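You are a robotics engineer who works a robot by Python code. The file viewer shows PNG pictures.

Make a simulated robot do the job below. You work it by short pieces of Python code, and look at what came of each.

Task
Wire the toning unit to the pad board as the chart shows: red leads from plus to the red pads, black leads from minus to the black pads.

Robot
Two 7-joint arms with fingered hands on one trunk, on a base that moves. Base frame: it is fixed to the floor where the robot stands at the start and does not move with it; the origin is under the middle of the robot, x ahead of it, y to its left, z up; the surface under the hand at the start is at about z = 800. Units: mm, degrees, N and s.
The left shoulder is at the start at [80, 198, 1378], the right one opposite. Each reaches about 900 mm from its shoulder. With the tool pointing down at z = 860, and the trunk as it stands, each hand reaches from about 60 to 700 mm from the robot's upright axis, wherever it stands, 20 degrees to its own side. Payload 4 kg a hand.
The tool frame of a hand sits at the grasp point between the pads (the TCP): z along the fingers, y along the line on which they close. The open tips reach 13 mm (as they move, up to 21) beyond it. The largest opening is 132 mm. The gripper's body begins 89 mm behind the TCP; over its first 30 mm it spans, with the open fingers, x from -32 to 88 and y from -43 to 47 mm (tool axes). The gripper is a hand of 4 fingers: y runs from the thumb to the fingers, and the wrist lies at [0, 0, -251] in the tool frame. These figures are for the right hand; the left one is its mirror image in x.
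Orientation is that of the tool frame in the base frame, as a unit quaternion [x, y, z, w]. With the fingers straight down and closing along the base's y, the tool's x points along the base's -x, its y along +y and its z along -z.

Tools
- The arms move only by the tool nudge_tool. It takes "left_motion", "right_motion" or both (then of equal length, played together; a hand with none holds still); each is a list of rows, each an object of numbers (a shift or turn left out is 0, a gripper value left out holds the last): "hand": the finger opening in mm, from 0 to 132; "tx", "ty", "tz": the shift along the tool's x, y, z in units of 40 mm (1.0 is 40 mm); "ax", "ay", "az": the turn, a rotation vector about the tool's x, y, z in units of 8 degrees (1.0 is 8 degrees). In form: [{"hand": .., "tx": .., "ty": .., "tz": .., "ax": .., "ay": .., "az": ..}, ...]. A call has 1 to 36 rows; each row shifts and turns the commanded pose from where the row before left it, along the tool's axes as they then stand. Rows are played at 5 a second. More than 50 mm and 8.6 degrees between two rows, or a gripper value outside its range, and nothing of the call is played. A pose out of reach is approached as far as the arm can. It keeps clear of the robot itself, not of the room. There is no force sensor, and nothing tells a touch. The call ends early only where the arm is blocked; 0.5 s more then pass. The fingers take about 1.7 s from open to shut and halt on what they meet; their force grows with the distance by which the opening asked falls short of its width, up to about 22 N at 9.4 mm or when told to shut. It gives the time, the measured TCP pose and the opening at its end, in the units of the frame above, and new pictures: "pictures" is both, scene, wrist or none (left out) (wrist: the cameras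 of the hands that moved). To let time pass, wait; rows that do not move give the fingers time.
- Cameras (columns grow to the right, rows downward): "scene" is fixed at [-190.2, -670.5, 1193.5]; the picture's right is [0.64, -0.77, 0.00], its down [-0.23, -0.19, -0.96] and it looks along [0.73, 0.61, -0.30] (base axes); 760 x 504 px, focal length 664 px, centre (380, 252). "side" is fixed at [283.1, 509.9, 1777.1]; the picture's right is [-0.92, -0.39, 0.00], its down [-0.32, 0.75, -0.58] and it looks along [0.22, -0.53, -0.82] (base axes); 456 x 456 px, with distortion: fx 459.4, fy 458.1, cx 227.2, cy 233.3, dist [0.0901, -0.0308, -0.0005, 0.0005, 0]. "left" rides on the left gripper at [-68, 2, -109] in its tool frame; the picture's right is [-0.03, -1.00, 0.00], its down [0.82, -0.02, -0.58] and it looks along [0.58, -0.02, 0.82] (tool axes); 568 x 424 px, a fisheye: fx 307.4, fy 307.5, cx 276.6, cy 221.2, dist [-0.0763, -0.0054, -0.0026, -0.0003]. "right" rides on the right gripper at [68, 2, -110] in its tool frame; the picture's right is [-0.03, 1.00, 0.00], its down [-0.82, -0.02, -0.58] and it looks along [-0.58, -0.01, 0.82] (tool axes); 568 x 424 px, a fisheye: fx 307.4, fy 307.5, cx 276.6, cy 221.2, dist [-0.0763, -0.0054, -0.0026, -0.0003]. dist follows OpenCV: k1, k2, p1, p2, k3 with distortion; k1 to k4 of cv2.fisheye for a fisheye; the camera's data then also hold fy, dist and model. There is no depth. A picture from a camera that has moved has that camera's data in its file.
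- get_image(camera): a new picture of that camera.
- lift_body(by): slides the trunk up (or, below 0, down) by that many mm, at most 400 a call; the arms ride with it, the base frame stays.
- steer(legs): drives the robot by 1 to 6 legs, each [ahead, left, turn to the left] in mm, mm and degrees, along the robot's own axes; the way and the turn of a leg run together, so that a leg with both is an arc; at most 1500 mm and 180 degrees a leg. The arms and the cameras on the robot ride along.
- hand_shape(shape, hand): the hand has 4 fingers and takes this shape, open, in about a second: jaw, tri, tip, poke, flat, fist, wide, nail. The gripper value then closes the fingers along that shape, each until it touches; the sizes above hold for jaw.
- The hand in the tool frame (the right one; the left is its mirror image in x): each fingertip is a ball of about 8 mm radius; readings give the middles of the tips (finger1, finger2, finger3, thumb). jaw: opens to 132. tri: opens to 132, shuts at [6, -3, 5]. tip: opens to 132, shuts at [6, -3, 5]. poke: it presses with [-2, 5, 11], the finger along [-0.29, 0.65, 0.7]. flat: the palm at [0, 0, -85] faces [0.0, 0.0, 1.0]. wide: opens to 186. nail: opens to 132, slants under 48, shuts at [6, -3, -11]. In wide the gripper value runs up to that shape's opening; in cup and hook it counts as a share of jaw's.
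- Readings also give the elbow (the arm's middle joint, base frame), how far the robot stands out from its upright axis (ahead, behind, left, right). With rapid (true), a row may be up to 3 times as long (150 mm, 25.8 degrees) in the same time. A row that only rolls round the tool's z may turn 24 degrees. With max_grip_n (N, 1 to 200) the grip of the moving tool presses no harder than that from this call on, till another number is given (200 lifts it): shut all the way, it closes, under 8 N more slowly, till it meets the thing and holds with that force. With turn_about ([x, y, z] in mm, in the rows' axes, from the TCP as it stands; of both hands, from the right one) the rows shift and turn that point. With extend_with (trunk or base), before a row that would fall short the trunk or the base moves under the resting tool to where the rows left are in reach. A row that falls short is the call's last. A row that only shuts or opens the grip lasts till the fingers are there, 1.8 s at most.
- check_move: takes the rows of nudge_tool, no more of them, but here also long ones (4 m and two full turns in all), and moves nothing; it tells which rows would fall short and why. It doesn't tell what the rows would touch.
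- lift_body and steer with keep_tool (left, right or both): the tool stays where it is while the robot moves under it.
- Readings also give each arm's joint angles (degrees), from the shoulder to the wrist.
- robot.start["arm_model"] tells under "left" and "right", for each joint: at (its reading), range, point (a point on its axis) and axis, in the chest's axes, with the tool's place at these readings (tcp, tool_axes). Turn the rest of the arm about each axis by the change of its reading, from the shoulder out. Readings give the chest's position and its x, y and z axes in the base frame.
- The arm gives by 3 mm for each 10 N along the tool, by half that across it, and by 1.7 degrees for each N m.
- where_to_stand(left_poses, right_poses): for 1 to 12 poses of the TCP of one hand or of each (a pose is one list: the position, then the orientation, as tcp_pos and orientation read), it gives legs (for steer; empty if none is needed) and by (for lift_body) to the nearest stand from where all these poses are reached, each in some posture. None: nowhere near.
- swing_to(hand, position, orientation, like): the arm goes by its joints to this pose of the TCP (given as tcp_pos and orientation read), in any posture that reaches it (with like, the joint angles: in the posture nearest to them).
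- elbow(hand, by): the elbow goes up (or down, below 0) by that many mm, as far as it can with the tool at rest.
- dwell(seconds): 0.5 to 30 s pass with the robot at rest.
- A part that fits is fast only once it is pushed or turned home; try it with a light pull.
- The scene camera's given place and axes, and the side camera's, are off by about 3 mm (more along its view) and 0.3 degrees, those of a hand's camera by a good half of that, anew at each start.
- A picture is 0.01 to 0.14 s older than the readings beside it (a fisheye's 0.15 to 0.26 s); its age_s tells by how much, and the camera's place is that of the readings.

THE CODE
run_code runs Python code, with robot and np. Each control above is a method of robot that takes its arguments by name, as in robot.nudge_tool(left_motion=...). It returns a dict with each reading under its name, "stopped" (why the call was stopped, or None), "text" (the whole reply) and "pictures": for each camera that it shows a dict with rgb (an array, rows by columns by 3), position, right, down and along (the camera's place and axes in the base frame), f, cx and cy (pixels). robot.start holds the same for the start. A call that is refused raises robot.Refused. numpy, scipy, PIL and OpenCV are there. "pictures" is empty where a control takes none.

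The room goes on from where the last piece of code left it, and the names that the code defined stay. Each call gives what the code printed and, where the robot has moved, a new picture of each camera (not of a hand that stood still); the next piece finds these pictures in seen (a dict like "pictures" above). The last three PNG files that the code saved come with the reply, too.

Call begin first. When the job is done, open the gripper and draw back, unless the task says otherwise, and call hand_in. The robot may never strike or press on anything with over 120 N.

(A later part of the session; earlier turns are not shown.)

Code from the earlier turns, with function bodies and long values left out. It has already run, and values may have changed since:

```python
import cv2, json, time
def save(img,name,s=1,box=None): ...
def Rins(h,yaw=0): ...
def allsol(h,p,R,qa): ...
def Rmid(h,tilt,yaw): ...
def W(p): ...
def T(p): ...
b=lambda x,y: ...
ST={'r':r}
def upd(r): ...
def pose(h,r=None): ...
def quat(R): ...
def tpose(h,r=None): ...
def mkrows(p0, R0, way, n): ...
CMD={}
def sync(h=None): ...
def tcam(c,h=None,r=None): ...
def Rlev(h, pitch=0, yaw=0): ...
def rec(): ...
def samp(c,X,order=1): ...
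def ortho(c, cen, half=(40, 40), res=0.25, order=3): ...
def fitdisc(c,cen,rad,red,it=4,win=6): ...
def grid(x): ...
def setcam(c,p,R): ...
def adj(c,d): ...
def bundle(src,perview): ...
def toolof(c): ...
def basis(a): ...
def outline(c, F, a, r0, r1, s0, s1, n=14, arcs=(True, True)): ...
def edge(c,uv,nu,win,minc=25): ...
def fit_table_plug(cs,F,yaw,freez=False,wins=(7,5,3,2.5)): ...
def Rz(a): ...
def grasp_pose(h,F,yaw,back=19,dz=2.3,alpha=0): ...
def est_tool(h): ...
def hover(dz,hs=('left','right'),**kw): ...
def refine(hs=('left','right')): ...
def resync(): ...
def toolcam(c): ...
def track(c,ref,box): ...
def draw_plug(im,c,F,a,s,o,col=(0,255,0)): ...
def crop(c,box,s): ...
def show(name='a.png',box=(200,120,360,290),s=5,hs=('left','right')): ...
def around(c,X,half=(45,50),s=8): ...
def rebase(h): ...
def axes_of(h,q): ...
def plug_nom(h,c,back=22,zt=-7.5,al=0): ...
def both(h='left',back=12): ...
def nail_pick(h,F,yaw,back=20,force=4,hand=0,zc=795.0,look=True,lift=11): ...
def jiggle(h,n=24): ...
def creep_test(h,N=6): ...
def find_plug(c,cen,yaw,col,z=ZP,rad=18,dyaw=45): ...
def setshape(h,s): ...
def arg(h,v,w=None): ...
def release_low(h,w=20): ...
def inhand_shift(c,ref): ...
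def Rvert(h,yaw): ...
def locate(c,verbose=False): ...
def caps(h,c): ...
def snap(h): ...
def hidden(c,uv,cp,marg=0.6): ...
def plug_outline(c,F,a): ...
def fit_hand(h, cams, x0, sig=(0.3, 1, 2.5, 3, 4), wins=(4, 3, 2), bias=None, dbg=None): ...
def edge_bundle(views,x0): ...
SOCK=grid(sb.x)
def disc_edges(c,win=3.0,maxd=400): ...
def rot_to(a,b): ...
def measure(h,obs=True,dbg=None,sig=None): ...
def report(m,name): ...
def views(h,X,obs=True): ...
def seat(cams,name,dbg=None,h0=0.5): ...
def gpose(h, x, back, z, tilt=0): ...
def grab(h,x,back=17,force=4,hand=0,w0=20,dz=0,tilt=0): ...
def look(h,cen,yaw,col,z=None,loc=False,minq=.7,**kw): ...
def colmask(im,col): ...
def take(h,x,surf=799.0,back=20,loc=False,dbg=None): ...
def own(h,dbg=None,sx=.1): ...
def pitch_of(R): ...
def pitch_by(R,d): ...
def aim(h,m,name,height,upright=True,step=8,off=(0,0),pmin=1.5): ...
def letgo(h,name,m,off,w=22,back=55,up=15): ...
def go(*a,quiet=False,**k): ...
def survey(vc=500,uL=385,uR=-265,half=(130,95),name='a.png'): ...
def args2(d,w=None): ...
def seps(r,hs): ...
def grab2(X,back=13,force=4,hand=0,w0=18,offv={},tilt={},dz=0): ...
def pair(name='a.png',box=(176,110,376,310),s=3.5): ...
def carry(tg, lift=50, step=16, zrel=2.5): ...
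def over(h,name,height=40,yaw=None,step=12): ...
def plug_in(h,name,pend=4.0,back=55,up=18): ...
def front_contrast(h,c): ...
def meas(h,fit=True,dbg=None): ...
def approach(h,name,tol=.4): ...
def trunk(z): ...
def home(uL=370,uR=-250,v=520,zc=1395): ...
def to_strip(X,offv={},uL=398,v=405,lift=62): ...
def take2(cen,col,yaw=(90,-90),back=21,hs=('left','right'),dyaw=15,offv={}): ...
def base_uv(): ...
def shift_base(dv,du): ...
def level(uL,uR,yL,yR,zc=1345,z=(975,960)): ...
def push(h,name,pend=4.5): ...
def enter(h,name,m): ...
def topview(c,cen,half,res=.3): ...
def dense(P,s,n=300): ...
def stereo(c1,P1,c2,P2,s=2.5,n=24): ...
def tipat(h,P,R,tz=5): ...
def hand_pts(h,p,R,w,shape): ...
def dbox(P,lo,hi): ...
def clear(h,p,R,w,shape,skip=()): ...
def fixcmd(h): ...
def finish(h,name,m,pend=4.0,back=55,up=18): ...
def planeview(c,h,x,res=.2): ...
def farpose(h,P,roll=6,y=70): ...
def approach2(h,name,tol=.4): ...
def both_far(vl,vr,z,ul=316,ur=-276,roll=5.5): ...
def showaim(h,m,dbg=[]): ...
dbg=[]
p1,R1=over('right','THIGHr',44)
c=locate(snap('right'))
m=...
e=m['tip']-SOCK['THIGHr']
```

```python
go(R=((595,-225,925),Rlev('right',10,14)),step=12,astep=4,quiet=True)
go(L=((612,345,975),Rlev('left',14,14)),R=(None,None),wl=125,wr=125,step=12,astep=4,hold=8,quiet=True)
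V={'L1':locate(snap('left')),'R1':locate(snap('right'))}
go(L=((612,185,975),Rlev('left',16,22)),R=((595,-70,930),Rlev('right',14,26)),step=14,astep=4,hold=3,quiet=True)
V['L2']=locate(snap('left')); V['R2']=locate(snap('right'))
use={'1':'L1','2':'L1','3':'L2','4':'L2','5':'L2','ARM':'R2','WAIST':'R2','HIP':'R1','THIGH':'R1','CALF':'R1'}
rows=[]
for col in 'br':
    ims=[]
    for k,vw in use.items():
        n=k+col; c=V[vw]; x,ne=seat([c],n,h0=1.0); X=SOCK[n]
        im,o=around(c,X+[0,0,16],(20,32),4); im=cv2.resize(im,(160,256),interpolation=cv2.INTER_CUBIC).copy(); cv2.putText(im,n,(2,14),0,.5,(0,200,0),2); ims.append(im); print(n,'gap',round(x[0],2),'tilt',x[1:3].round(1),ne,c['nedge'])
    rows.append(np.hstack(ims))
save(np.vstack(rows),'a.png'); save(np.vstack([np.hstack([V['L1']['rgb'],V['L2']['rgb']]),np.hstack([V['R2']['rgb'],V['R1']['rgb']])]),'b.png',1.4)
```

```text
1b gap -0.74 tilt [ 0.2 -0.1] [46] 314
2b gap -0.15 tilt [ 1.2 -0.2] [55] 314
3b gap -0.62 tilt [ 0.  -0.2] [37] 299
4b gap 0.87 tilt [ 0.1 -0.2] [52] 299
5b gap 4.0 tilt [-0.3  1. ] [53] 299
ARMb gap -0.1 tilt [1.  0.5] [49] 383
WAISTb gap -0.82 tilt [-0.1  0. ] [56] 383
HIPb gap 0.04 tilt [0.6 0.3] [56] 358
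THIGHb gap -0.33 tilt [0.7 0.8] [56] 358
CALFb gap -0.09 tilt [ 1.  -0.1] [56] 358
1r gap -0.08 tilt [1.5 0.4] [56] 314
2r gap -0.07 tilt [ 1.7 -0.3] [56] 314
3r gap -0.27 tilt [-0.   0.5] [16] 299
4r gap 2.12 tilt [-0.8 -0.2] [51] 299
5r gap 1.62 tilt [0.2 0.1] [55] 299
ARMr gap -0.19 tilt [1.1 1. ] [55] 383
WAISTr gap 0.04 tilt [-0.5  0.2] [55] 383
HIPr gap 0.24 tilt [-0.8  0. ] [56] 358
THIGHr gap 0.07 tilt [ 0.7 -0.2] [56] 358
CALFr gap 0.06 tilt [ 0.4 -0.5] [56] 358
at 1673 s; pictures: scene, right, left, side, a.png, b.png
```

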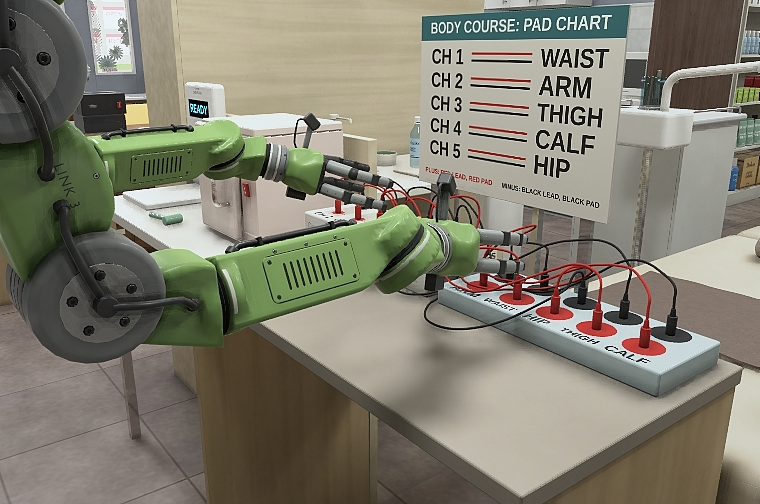

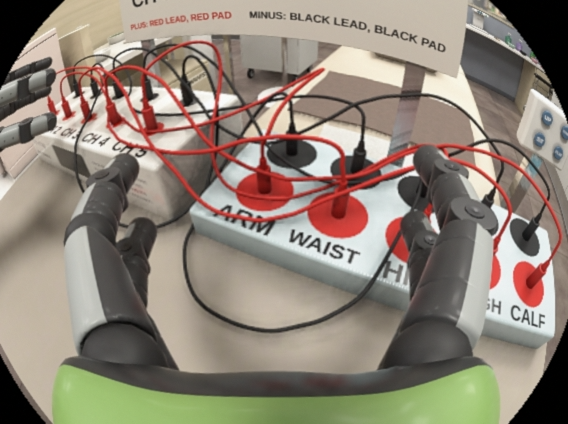

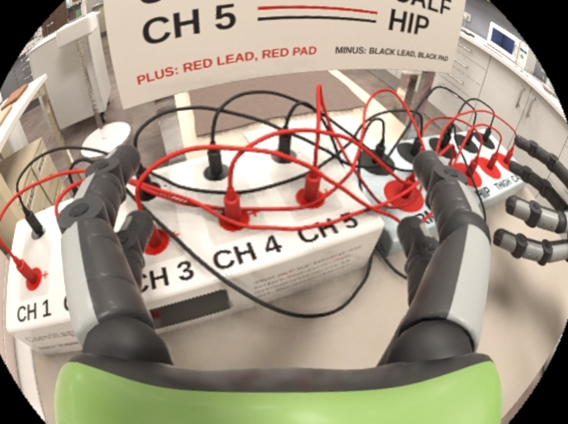

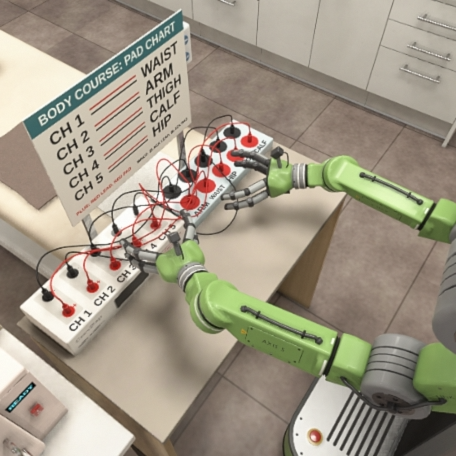

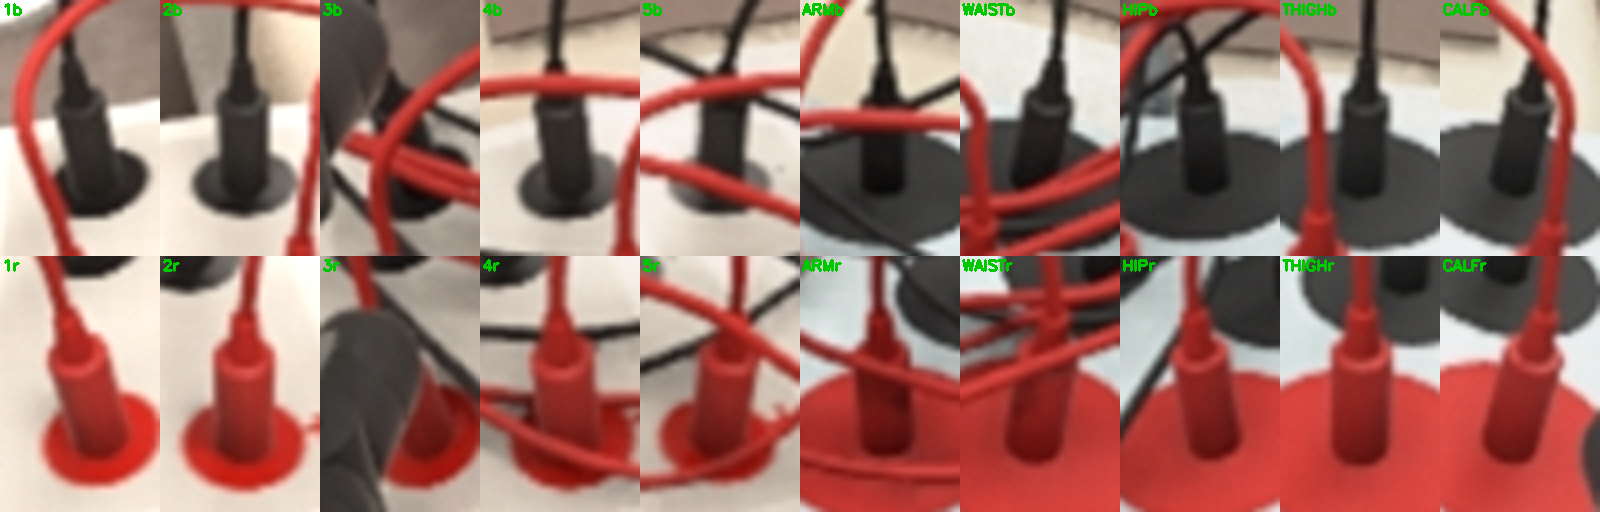

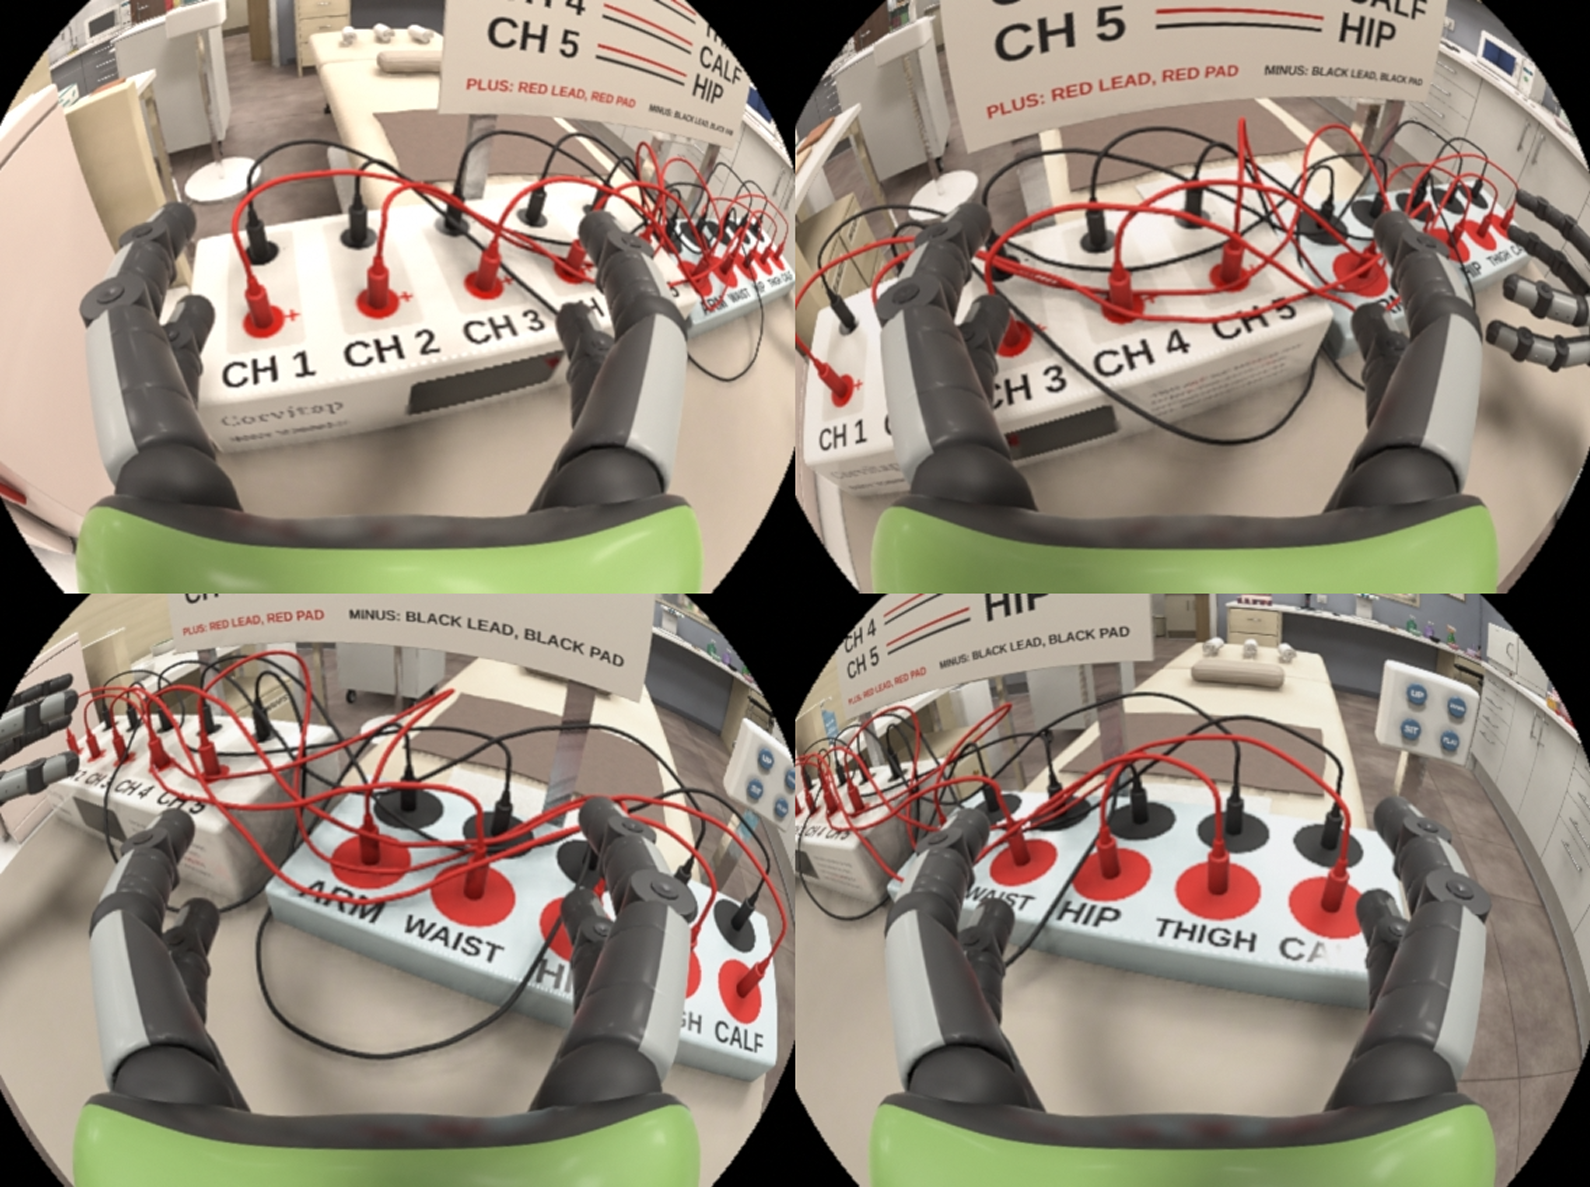

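```python
go(L=((640,170,1015),Rlev('left',24,24)),R=((590,-170,945),Rlev('right',18,22)),step=12,astep=4,hold=3,quiet=True); V['L3']=locate(snap('left'))
go(L=((625,250,990),Rlev('left',18,20)),step=12,astep=4,hold=3,quiet=True); V['L4']=locate(snap('left'))
rows=[]
for vw in ('L3','L4','R2'):
    ims=[]
    for n in ('3b','4b','5b','3r','4r','5r'):
        c=V[vw]; x,ne=seat([c],n,h0=1.0); X=SOCK[n]
        im,o=around(c,X+[0,0,14],(18,26),7); draw_plug(im,c,X,np.array([0,0,-1.]),7,o); im=im.copy(); cv2.putText(im,n+' '+vw,(2,14),0,.5,(0,200,0),2); ims.append(cv2.resize(im,(252,364))); print(vw,n,'gap',round(x[0],2),x[1:3].round(1),ne,c['nedge'])
    rows.append(np.hstack(ims))
save(np.vstack(rows),'a.png')
```

```text
L3 3b gap -1.13 [-0.   0.3] [10] 266
L3 4b gap -0.56 [0.8 0.2] [47] 266
L3 5b gap 1.6 [0.1 0.8] [56] 266
L3 3r gap -0.71 [0.7 0.4] [50] 266
L3 4r gap -1.0 [-0.1  0.5] [51] 266
L3 5r gap -0.51 [ 0.3 -0.9] [40] 266
L4 3b gap -1.27 [-0.1  0.4] [52] 237
L4 4b gap 0.47 [ 0.9 -0.1] [55] 237
L4 5b gap -0.75 [ 0.4 -0. ] [49] 237
L4 3r gap -0.25 [ 0.9 -0.4] [48] 237
L4 4r gap 3.14 [0.  0.9] [51] 237
L4 5r gap -0.23 [ 1.  -1.3] [55] 237
R2 3b gap -2.38 [ 0.2 -0.1] [56] 383
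R2 4b gap -0.4 [-0.1  0.1] [55] 383
R2 5b gap -0.87 [-0.2  0.2] [56] 383
R2 3r gap -0.55 [-0.2  0.2] [56] 383
R2 4r gap -0.43 [0.1 0.2] [56] 383
R2 5r gap -0.23 [0.2 0.6] [56] 383
at 1678 s; pictures: scene, right, left, side, a.png
```

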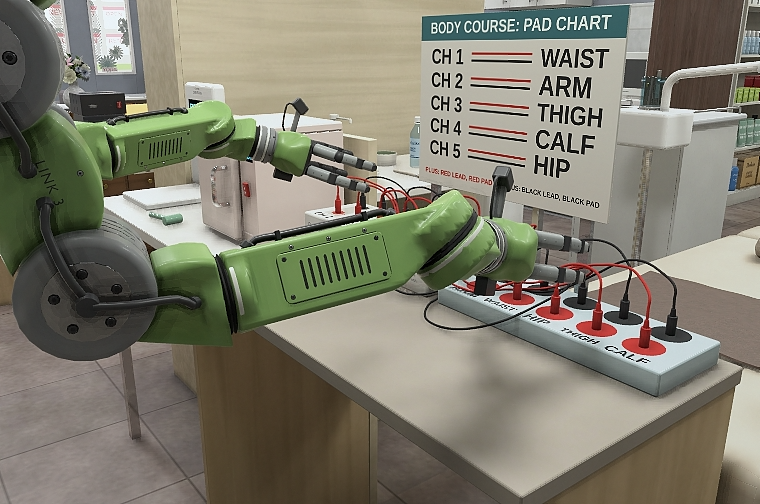

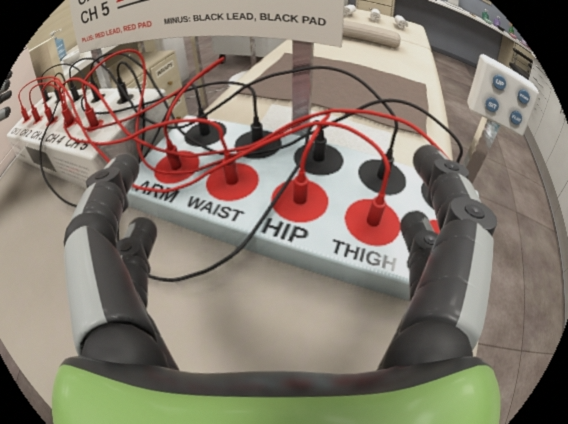

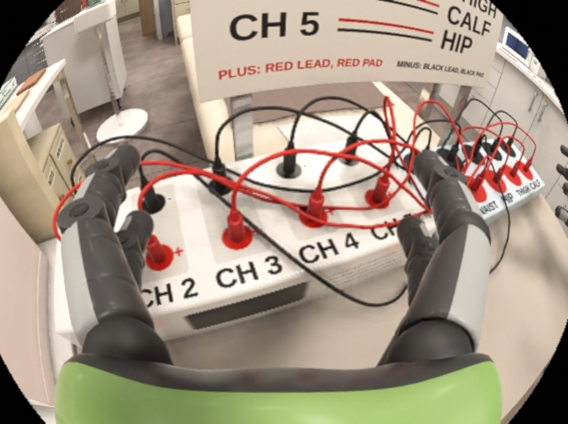

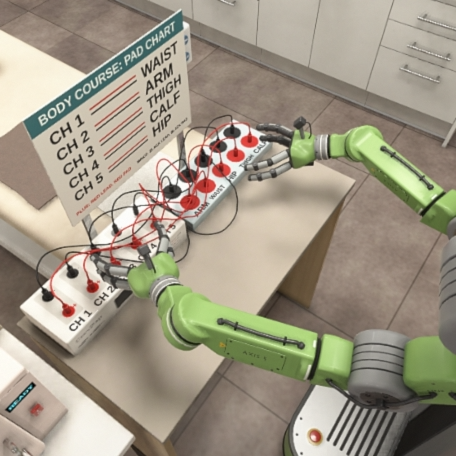

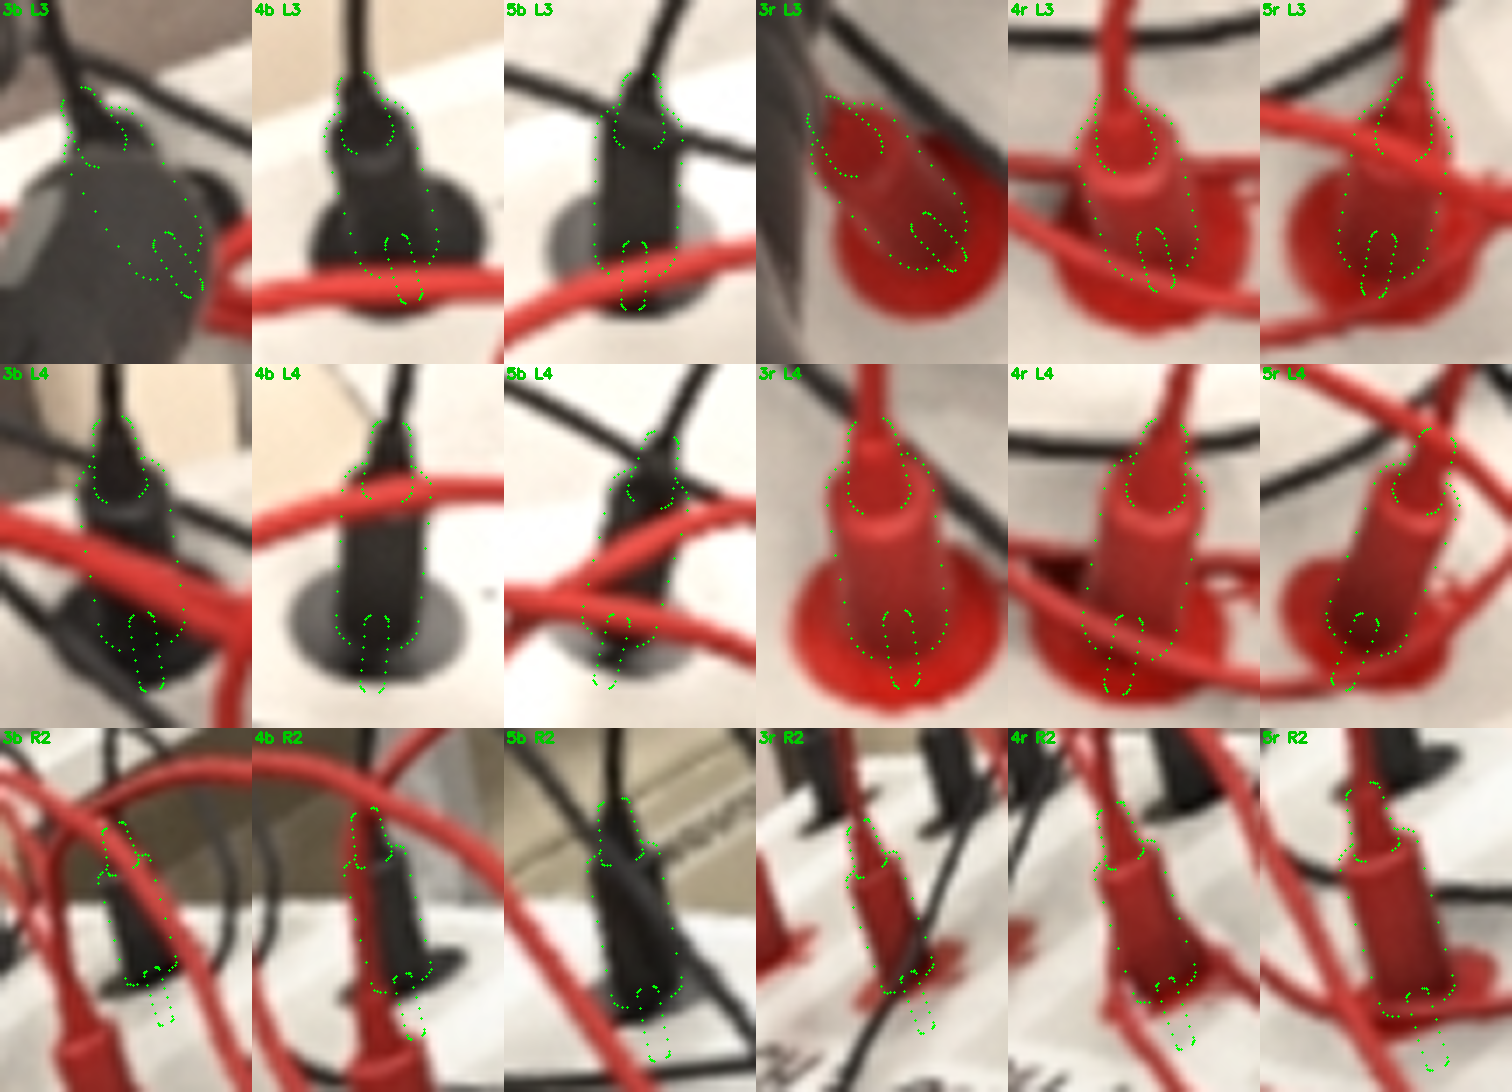

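```python
go(L=((595,320,1000),Rlev('left',32,34)),R=((575,-210,985),Rlev('right',32,36)),step=14,astep=4)
trunk(1420)
go(L=((530,330,1065),Rmid('left',38,18)),R=((520,-230,1055),Rmid('right',38,18)),step=14,astep=4,hold=2)
upd(robot.dwell(seconds=5))
a=robot.get_image(camera='scene')['pictures']['scene']; b_=robot.get_image(camera='side')['pictures']['side']
save(a['rgb'],'a.png',3,(270,0,760,420)); save(b_['rgb'],'b.png',4.5,(5,100,305,370))
print(ST['r']['left_width'],ST['r']['right_width'])
```

```text
left at [596.9 319.5 998.3] err [ 1.9 -0.5 -1.7] [-0.1  0.3  0.2] w 124.4 q [32, -18, 72, 44, 80, -90, 48] zc 1348.3
right at [ 576.8 -209.3  985.6] err [1.8 0.7 0.6] [ 0.3 -0.2 -0.2] w 126.2 q [25, -7, 27, 92, 78, -95, 63] zc 1348.3
left at [ 531.5  330.2 1063.8] err [ 1.5  0.2 -1.2] [-0.3  0.2  0.4] w 124.4 q [32, 3, 74, 22, 88, -134, 45] zc 1422.4
right at [ 519.8 -228.6 1054.7] err [-0.2  1.4 -0.3] [-0.1 -0.2 -0.4] w 126.2 q [26, 4, 40, 71, 104, -151, 73] zc 1422.4
124.4 126.2
at 1690 s; pictures: scene, right, left, side, a.png, b.png
```

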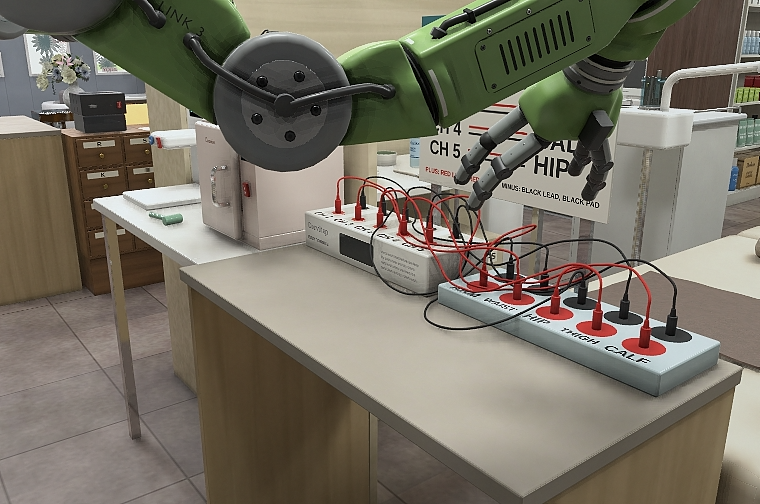

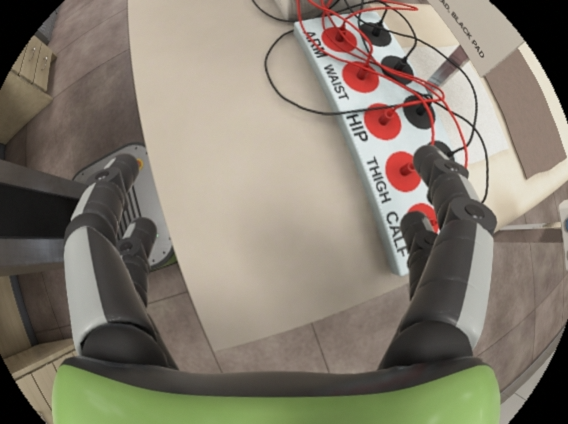

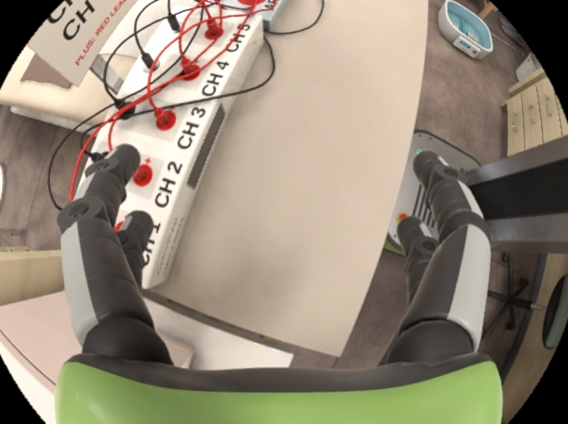

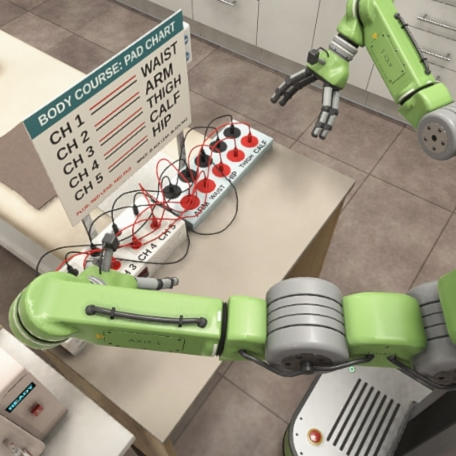

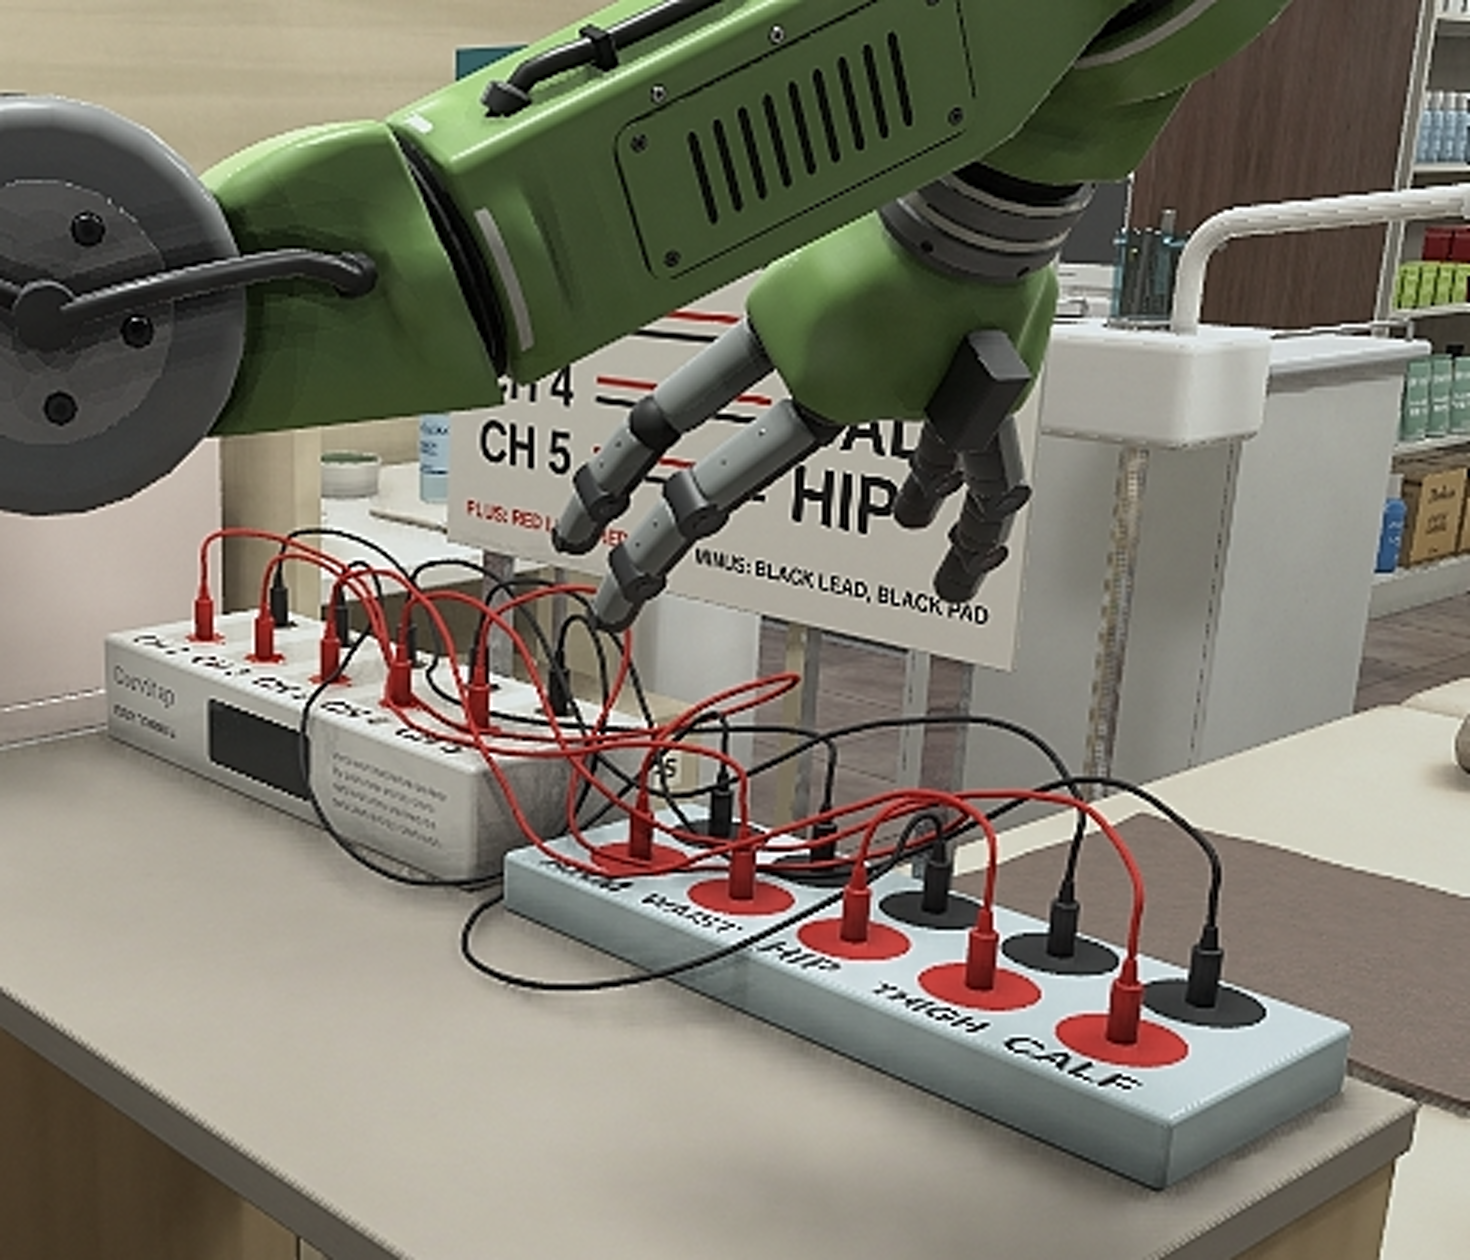

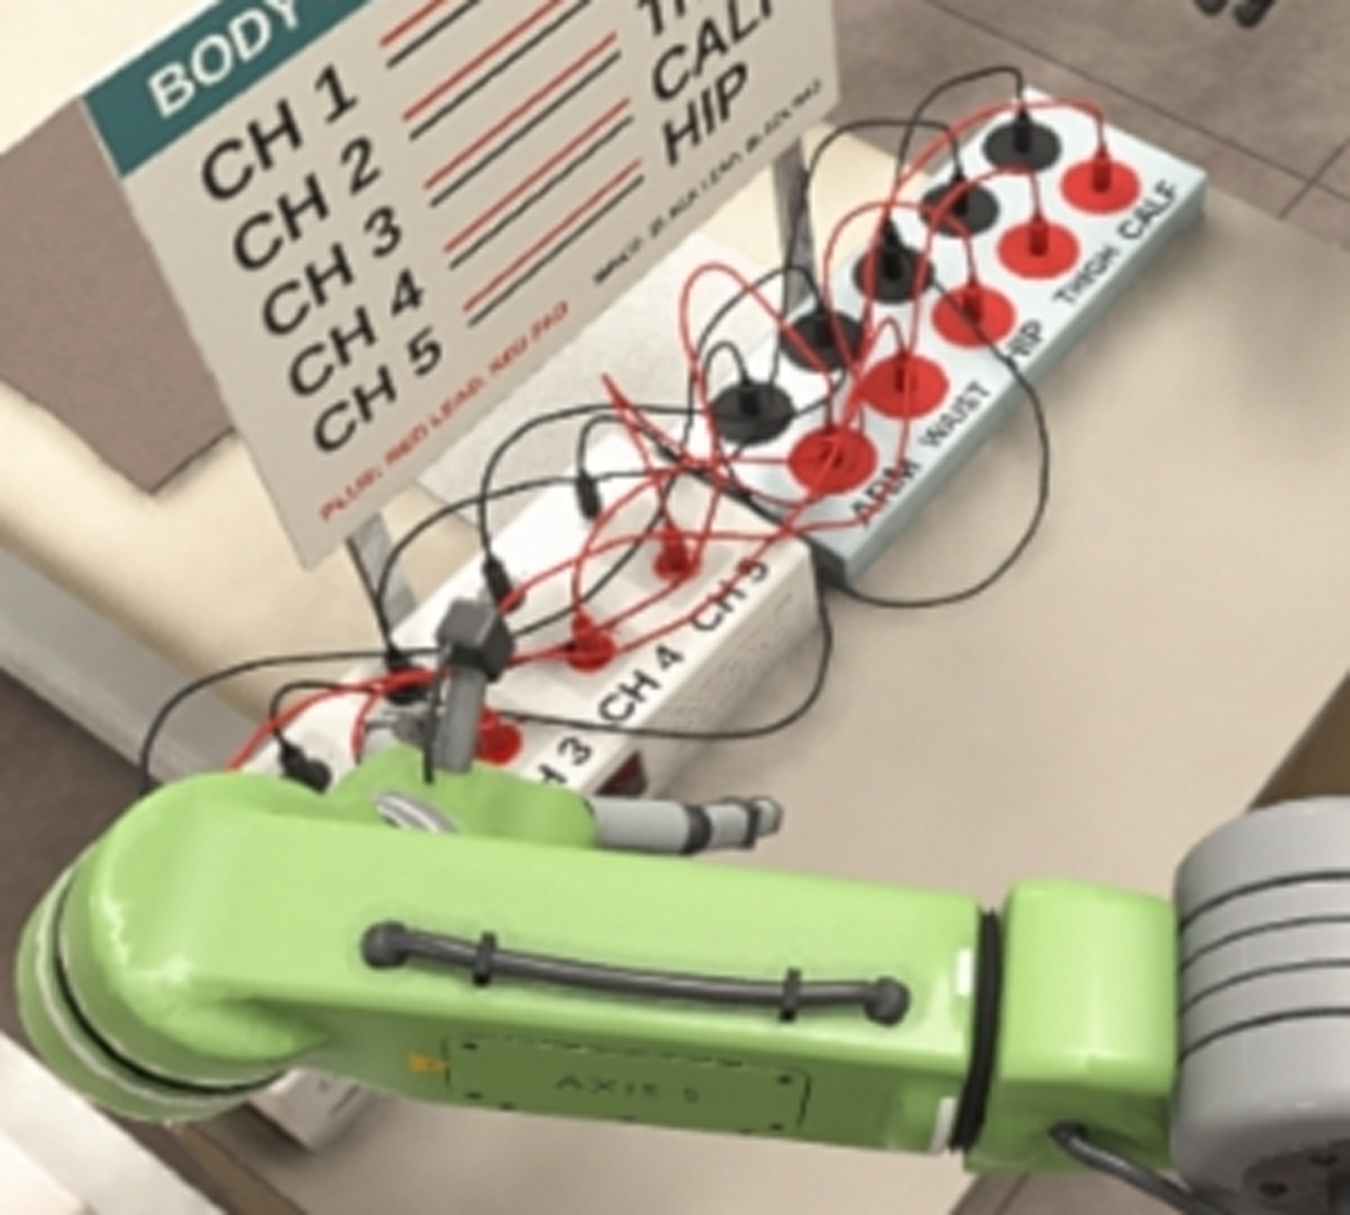

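Request:
hand_in()

```text
Handed in.
```

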